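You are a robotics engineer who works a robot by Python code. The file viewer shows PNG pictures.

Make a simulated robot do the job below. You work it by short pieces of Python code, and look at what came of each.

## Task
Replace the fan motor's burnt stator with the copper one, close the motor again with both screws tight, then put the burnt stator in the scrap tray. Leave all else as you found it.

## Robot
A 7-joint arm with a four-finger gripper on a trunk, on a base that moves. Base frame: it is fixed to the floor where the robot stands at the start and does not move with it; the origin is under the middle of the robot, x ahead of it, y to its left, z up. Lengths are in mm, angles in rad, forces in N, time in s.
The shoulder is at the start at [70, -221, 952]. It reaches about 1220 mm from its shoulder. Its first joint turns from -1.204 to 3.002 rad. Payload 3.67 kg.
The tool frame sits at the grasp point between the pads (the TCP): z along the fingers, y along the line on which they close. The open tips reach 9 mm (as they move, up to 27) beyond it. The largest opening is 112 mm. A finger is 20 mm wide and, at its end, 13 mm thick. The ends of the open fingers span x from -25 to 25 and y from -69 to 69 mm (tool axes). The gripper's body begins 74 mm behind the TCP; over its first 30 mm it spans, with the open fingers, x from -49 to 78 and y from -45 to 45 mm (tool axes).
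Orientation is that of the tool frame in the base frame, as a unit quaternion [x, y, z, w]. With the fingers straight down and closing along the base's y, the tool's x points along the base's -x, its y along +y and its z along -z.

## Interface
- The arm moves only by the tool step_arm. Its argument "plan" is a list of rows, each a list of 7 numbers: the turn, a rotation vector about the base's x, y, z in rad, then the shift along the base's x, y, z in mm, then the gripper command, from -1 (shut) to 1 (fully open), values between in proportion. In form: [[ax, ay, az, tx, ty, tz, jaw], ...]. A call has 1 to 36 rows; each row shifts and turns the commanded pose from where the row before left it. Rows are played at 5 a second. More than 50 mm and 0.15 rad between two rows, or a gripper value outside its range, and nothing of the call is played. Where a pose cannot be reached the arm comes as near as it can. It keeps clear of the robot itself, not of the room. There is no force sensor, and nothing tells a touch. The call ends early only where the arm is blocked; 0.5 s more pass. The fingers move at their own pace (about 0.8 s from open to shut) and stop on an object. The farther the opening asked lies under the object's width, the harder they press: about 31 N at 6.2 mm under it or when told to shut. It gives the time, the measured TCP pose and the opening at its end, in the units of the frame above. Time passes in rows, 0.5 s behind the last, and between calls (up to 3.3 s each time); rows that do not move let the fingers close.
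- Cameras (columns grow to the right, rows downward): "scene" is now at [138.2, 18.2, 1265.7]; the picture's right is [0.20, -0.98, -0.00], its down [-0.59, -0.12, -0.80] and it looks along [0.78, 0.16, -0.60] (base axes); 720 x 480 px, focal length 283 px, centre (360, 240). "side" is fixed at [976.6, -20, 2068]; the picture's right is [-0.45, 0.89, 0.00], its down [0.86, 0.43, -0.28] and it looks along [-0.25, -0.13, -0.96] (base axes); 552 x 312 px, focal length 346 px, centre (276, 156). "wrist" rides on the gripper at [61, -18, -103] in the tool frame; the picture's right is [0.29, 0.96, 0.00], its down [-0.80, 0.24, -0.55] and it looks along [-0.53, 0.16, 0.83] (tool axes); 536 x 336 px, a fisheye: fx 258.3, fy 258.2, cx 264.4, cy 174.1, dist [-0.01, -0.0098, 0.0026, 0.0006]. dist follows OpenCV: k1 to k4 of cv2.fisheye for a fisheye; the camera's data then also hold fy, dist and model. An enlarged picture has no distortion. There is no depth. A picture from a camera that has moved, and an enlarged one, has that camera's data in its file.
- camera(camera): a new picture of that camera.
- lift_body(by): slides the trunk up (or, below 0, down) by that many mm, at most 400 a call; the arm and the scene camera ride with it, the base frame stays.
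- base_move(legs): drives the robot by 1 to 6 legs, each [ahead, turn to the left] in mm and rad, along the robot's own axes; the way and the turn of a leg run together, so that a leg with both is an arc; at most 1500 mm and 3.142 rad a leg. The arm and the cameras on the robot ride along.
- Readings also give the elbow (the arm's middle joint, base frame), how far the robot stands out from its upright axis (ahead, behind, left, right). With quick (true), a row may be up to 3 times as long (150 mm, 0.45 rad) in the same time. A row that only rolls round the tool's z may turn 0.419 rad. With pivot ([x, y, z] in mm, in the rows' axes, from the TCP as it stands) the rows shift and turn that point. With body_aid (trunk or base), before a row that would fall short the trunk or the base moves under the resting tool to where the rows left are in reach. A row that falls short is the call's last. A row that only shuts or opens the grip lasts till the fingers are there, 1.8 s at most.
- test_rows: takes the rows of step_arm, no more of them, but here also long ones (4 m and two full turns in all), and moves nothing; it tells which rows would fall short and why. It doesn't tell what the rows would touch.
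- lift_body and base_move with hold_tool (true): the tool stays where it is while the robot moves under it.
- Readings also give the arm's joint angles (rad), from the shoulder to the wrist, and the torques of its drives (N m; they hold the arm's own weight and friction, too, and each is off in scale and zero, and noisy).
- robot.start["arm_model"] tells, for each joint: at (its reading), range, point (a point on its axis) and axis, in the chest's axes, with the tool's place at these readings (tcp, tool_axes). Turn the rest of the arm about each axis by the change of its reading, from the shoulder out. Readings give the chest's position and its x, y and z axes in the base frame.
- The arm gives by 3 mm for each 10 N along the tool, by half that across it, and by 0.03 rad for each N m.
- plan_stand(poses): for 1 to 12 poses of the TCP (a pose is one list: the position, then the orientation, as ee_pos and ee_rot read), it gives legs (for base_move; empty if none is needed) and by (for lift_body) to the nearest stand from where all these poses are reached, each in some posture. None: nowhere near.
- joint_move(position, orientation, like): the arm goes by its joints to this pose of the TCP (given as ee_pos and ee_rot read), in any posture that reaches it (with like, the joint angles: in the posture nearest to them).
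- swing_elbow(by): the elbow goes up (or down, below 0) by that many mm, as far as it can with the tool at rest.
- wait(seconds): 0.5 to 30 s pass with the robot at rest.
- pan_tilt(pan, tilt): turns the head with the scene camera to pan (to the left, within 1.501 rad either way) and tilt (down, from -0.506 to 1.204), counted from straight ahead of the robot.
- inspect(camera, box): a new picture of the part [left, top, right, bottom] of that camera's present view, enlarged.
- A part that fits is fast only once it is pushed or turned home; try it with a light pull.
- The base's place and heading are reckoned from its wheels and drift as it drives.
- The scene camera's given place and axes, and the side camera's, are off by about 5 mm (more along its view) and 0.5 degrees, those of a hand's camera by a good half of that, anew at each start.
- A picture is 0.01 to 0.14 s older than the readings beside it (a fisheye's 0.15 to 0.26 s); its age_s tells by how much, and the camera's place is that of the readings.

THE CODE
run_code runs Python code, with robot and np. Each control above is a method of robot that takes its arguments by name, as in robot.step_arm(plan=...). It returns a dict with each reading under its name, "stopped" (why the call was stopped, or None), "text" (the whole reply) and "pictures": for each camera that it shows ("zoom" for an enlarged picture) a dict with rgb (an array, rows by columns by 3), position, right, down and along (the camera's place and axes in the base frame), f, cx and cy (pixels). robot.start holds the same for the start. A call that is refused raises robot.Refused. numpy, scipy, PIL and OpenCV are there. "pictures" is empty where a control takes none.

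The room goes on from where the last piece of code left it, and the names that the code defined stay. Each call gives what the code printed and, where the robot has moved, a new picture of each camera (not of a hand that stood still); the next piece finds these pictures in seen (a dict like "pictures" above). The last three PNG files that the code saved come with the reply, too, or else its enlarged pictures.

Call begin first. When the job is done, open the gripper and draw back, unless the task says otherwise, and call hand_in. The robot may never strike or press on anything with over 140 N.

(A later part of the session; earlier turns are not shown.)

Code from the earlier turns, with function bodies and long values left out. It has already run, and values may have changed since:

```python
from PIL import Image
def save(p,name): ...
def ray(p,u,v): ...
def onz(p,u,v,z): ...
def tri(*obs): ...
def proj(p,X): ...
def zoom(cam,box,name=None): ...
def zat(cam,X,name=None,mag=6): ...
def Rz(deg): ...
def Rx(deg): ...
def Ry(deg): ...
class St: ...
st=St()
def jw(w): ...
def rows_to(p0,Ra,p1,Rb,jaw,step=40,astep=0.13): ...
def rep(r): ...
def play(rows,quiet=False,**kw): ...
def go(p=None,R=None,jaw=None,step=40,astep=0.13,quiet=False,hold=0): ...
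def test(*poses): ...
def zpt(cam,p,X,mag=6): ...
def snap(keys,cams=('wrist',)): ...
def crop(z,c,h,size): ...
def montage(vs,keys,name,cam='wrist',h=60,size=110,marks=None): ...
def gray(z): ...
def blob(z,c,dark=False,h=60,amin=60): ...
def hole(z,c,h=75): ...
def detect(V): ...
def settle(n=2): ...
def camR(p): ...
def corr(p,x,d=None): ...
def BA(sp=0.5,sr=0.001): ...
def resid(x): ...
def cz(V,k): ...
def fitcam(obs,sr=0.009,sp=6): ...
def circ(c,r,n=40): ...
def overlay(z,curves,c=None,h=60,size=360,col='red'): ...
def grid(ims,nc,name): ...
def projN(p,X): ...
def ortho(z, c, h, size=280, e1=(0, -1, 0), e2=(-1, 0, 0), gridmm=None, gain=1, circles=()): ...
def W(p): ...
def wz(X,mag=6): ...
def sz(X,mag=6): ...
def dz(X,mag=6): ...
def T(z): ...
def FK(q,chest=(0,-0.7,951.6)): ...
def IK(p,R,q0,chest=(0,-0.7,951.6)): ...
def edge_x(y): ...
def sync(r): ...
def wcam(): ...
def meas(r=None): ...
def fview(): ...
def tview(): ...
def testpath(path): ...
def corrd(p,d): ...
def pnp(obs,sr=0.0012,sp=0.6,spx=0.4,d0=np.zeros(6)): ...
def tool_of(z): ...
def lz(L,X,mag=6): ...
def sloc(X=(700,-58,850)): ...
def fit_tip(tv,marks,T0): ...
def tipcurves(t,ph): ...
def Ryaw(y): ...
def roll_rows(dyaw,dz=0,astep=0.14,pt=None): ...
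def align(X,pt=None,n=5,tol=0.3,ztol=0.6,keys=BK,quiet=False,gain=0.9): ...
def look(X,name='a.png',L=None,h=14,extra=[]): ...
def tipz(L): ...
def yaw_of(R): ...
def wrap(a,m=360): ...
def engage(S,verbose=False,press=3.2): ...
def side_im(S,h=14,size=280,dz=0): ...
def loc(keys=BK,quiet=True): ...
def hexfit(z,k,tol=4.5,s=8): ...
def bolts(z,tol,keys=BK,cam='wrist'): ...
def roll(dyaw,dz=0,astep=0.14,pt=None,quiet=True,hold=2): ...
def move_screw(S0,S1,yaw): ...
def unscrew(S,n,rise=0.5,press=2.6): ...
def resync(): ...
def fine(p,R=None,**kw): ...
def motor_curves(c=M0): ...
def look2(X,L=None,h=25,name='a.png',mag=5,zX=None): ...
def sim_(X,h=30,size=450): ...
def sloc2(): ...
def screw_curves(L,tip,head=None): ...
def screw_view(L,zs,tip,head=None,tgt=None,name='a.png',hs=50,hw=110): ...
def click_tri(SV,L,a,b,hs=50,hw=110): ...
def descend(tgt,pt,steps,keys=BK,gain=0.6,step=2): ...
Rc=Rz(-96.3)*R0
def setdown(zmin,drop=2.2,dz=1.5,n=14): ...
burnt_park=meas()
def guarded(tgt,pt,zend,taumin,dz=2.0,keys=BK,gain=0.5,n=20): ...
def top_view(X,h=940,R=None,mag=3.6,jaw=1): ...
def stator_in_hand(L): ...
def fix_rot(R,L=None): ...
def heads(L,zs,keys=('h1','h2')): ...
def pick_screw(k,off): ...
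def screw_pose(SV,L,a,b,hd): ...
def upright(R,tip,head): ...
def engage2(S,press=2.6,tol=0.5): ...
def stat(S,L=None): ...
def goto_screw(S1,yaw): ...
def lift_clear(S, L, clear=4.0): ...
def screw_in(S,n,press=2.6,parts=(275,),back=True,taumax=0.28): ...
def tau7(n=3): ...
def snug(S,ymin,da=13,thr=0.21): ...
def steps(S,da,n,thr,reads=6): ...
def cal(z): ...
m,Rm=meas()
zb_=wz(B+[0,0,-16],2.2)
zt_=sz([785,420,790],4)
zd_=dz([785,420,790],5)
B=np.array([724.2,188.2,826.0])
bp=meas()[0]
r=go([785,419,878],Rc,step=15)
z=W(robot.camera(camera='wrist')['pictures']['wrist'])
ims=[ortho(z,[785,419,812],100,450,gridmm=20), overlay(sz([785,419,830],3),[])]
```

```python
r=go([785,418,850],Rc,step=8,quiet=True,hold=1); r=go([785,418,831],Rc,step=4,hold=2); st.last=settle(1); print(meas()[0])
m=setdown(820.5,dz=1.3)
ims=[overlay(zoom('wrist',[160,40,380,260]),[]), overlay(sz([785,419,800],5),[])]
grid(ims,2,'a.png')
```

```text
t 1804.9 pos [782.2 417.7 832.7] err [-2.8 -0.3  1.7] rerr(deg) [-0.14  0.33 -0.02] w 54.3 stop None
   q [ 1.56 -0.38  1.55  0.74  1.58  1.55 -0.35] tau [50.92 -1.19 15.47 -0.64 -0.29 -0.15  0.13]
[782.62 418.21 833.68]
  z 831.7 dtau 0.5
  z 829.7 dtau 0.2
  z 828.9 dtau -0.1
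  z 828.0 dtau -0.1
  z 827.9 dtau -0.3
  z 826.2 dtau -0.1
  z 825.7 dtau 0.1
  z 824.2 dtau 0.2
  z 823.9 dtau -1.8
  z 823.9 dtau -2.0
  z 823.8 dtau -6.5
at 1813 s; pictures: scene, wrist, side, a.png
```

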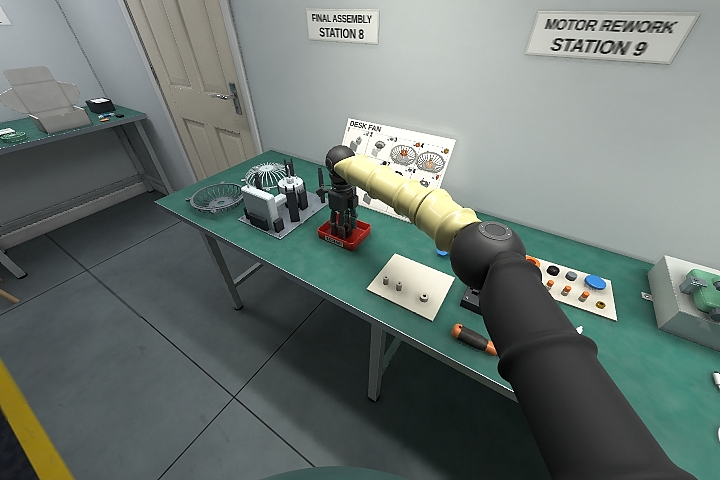

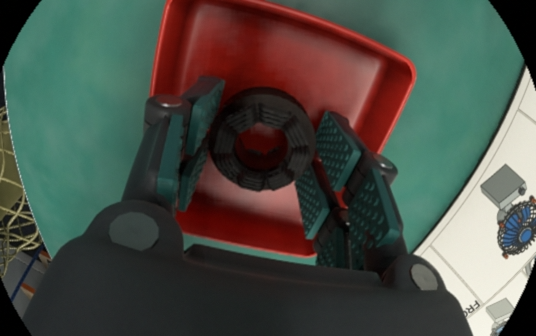

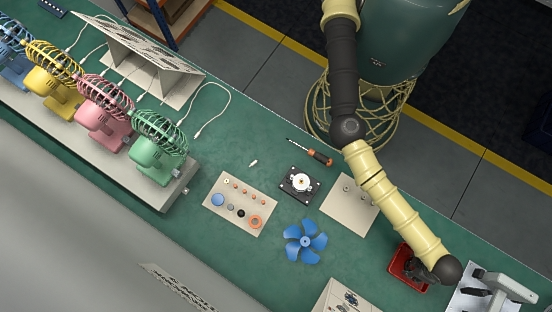

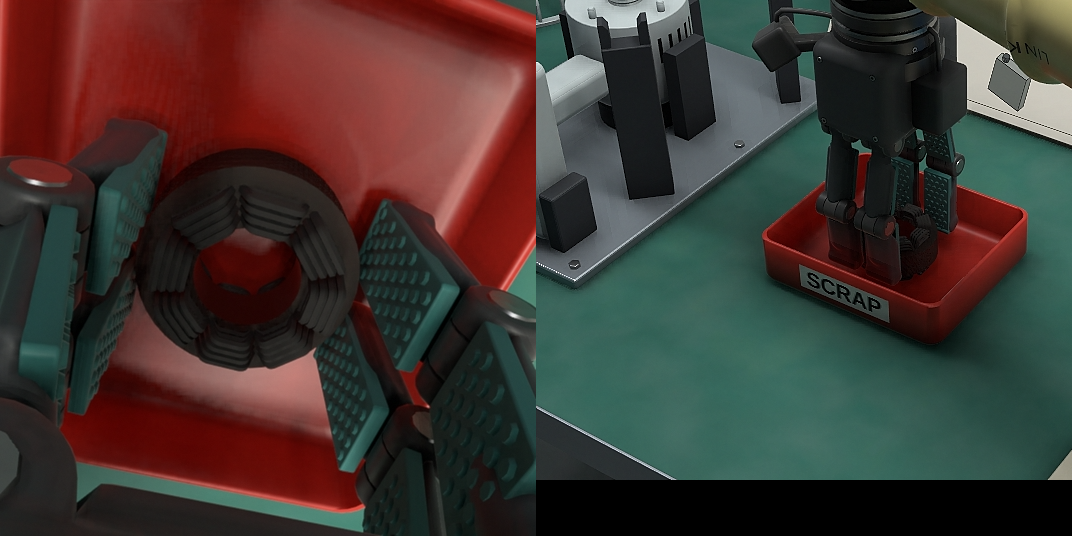

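```python
go(st.p+[0,0,2.0],quiet=True,hold=1)
r=go(jaw=jw(66),hold=5)
go(st.p+[0,0,35],step=7,quiet=True); r=go(st.p+[-10,-10,90],step=20); resync()
ims=[overlay(wz([785,419,800],1.5),[]), overlay(sz([785,419,800],5),[])]
grid(ims,2,'a.png')
```

```text
t 1815.0 pos [784.8 418.3 820.8] err [-0.2  0.3  2.1] rerr(deg) [-0.15  0.17 -0.02] w 66.0 stop None
   q [ 1.55 -0.38  1.54  0.73  1.57  1.54 -0.35] tau [48.22 -1.86 14.57 -0.8  -0.26 -0.08  0.09]
t 1818.1 pos [773.8 409.8 947.5] err [-1.2  1.8  3.8] rerr(deg) [ 0.01  0.16 -0.02] w 66.0 stop None
   q [ 1.69 -0.35  1.62  0.79  1.64  1.65 -0.32] tau [48.93  3.14 15.44 -1.95 -0.13  0.    0.06]
Traceback (most recent call last):
  File "code173", line 4, in <module>
    ims=[overlay(wz([785,419,800],1.5),[]), overlay(sz([785,419,800],5),[])]
                 ~~^^^^^^^^^^^^^^^^^^^
  File "code16", line 5, in wz
    p=robot.camera(camera='wrist')['pictures']['wrist']; z=zpt('wrist',p,X,mag); return None if z is None else W(z)
                                                           ~~~^^^^^^^^^^^^^^^^^
  File "code9", line 11, in zpt
    return zoom(cam,[u-w,v-h,u+w,v+h])
  File "code3", line 28, in zoom
    r=robot.inspect(camera=cam,box=[float(b) for b in box]); z=r['pictures']['zoom']
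Refused: -21.333333333333314 is not a number from 0 to 336
at 1818 s; pictures: scene, wrist, side
```

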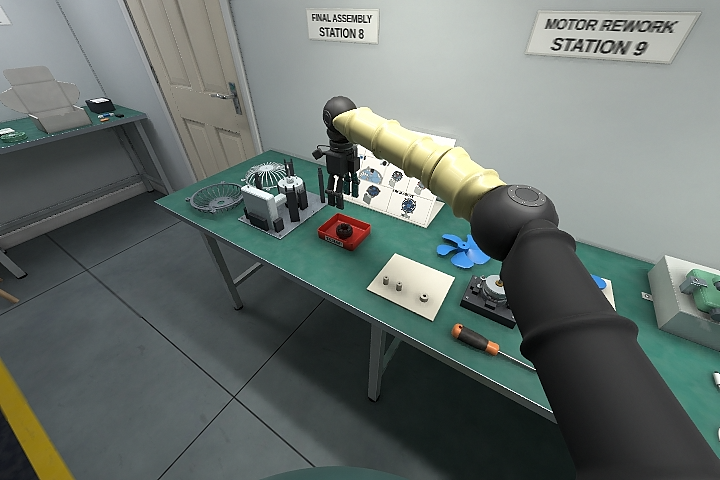

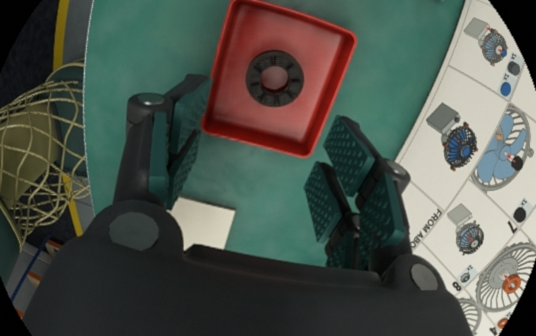

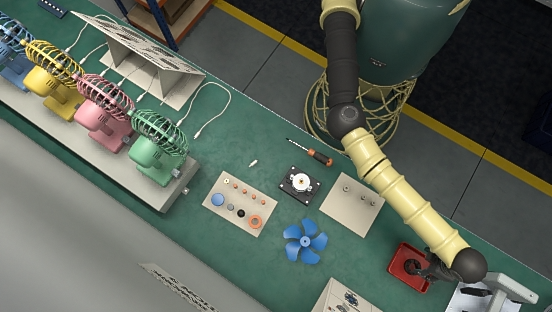

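```python
print(robot.start['ee_pos'],robot.start['ee_rot'])
path4=[([700,280,1020],Rc),([560,0,1060],Rc),([480,-280,1060],Rc)]
if testpath(path4):
    for p_,R_ in path4:
        r=go(p_,R_,jaw=1,step=25); print(r['elbow'])
        if r['stopped']: break
r=robot.lift_body(by=-120,hold_tool=True); print(r['stopped'], r['trunk travel left (down, up)'], r['elbow'])
r=robot.pan_tilt(pan=0.206,tilt=0.644); st.last=settle(2)
a0=robot.start['pictures']; 
sn=robot.camera(camera='scene')['pictures']['scene']; dn=robot.camera(camera='side')['pictures']['side']
I=lambda p,s=1: Image.fromarray(np.asarray(p['rgb']).astype('uint8')).resize((int(p['rgb'].shape[1]*s),int(p['rgb'].shape[0]*s)),Image.LANCZOS)
im=Image.new('RGB',(1440,480+407)); im.paste(I(a0['scene']),(0,0)); im.paste(I(sn),(720,0)); im.paste(I(a0['side'],720/552),(0,480)); im.paste(I(dn,720/552),(720,480)); im.save('a.png')
```

```text
[426.9, 329.4, 985.4] [0.0, 1.0, 0.0, 0.0]
every row is in reach
t 1820.0 pos [ 700.9  279.6 1019.1] err [ 0.9 -0.4 -0.9] rerr(deg) [0.09 0.08 0.14] w 111.7 stop None
   q [ 1.75 -0.01  1.69  1.36  1.72  1.72 -0.07] tau [46.89  2.74 20.27 -2.67 -0.16 -0.03  0.07]
[581.2, -181.2, 1162.7]
t 1823.0 pos [ 560.7   -1.9 1060.1] err [ 0.7 -1.9  0.1] rerr(deg) [0.01 0.16 0.14] w 111.7 stop None
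   q [1.86 0.58 1.69 2.07 1.92 1.69 0.07] tau [38.4  -1.99 19.29 -6.42 -0.15 -0.03  0.08]
[501.7, -472.6, 1210.5]
t 1825.8 pos [ 480.  -281.3 1059.6] err [ 0.  -1.3 -0.4] rerr(deg) [0.01 0.16 0.14] w 111.7 stop None
   q [ 1.88  1.21  1.76  2.33  1.99  1.83 -0.28] tau [23.63 -8.63 16.01 -6.95 -0.12 -0.01  0.11]
[275.3, -692.1, 1142.7]
None [-400.0, 440.0] [296.5, -675.4, 1076.2]
at 1831 s; pictures: scene, wrist, side, a.png
```

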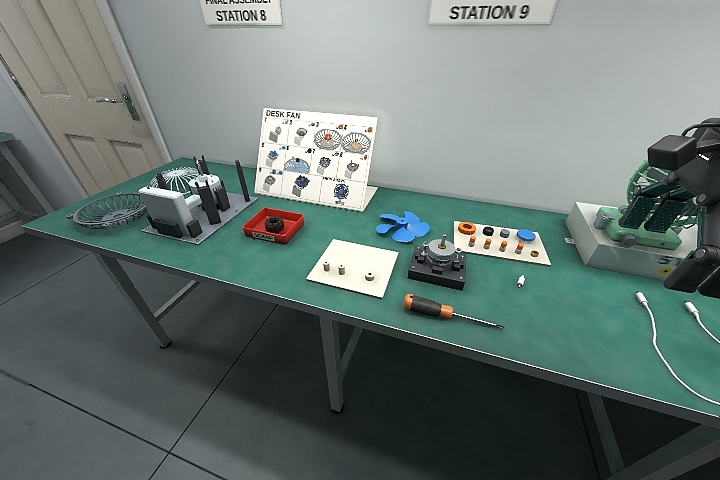

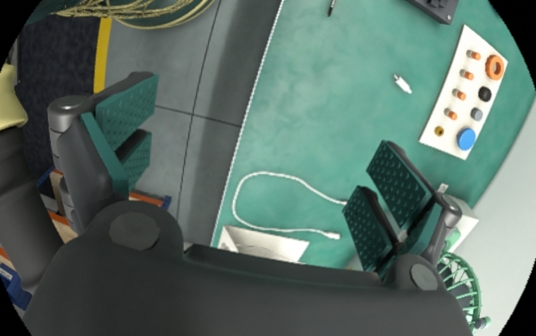

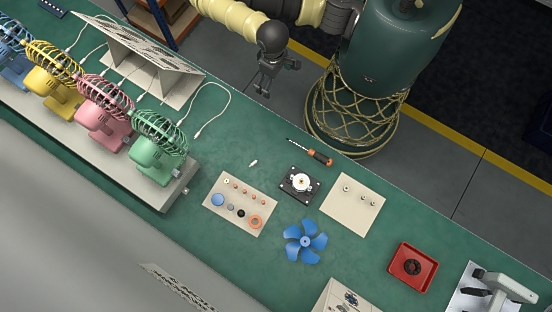

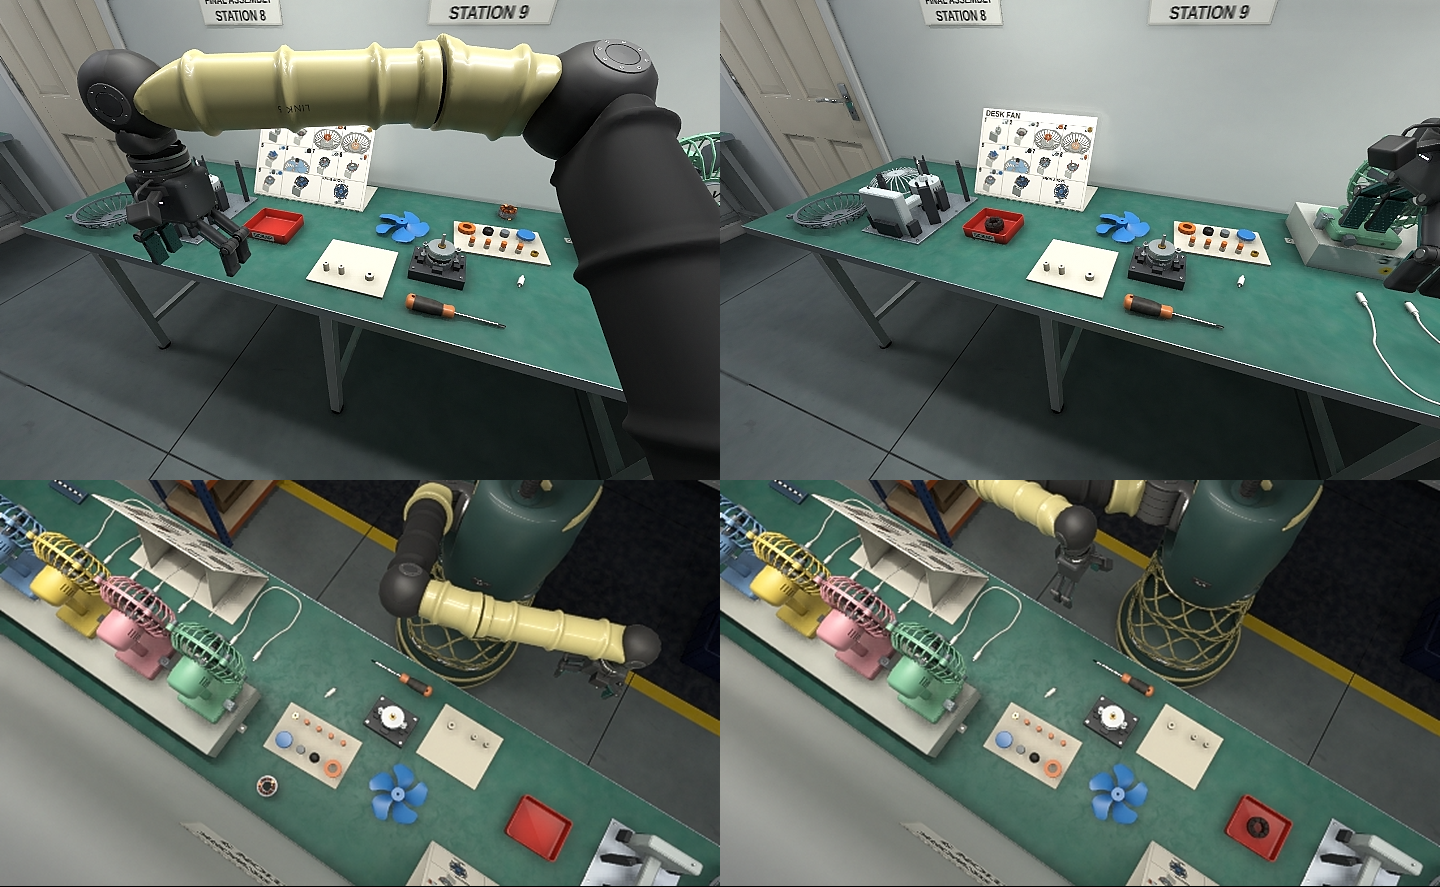

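```python
ims=[overlay(zoom('scene',[381,215,501,295]),[]), overlay(zoom('scene',[214,185,334,265]),[])]
grid(ims,2,'a.png'); print(st.last['gripper_width'], st.last['ee_pos'])
```

```text
111.7 [479.6, -281.0, 1059.4]
at 1831 s; pictures: a.png
```

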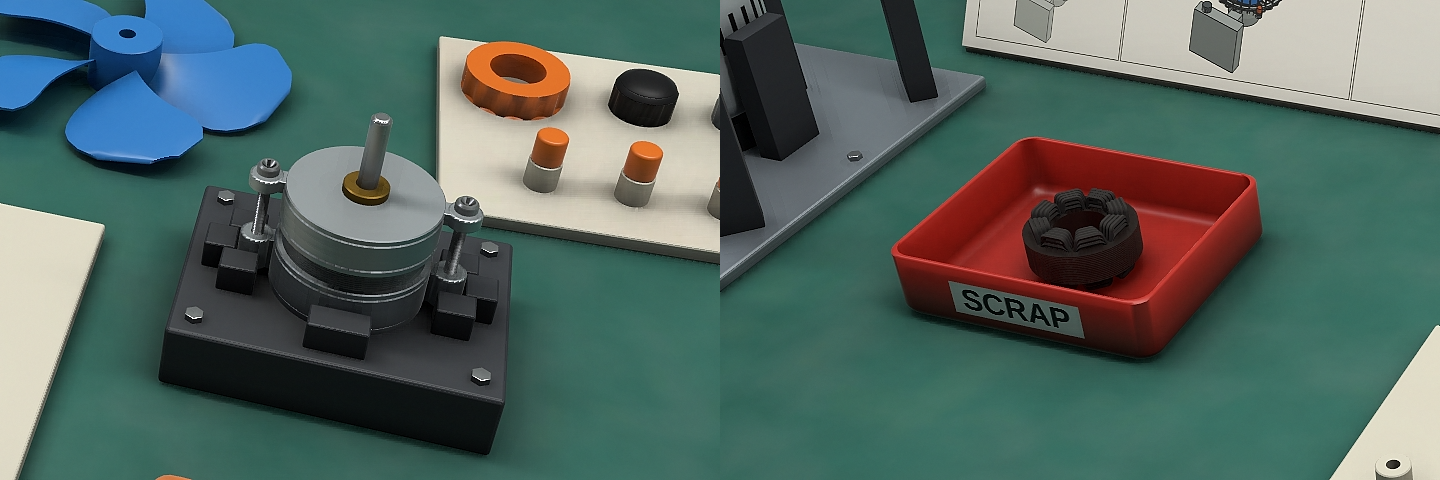

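Request:
hand_in()

```text
Handed in.
```

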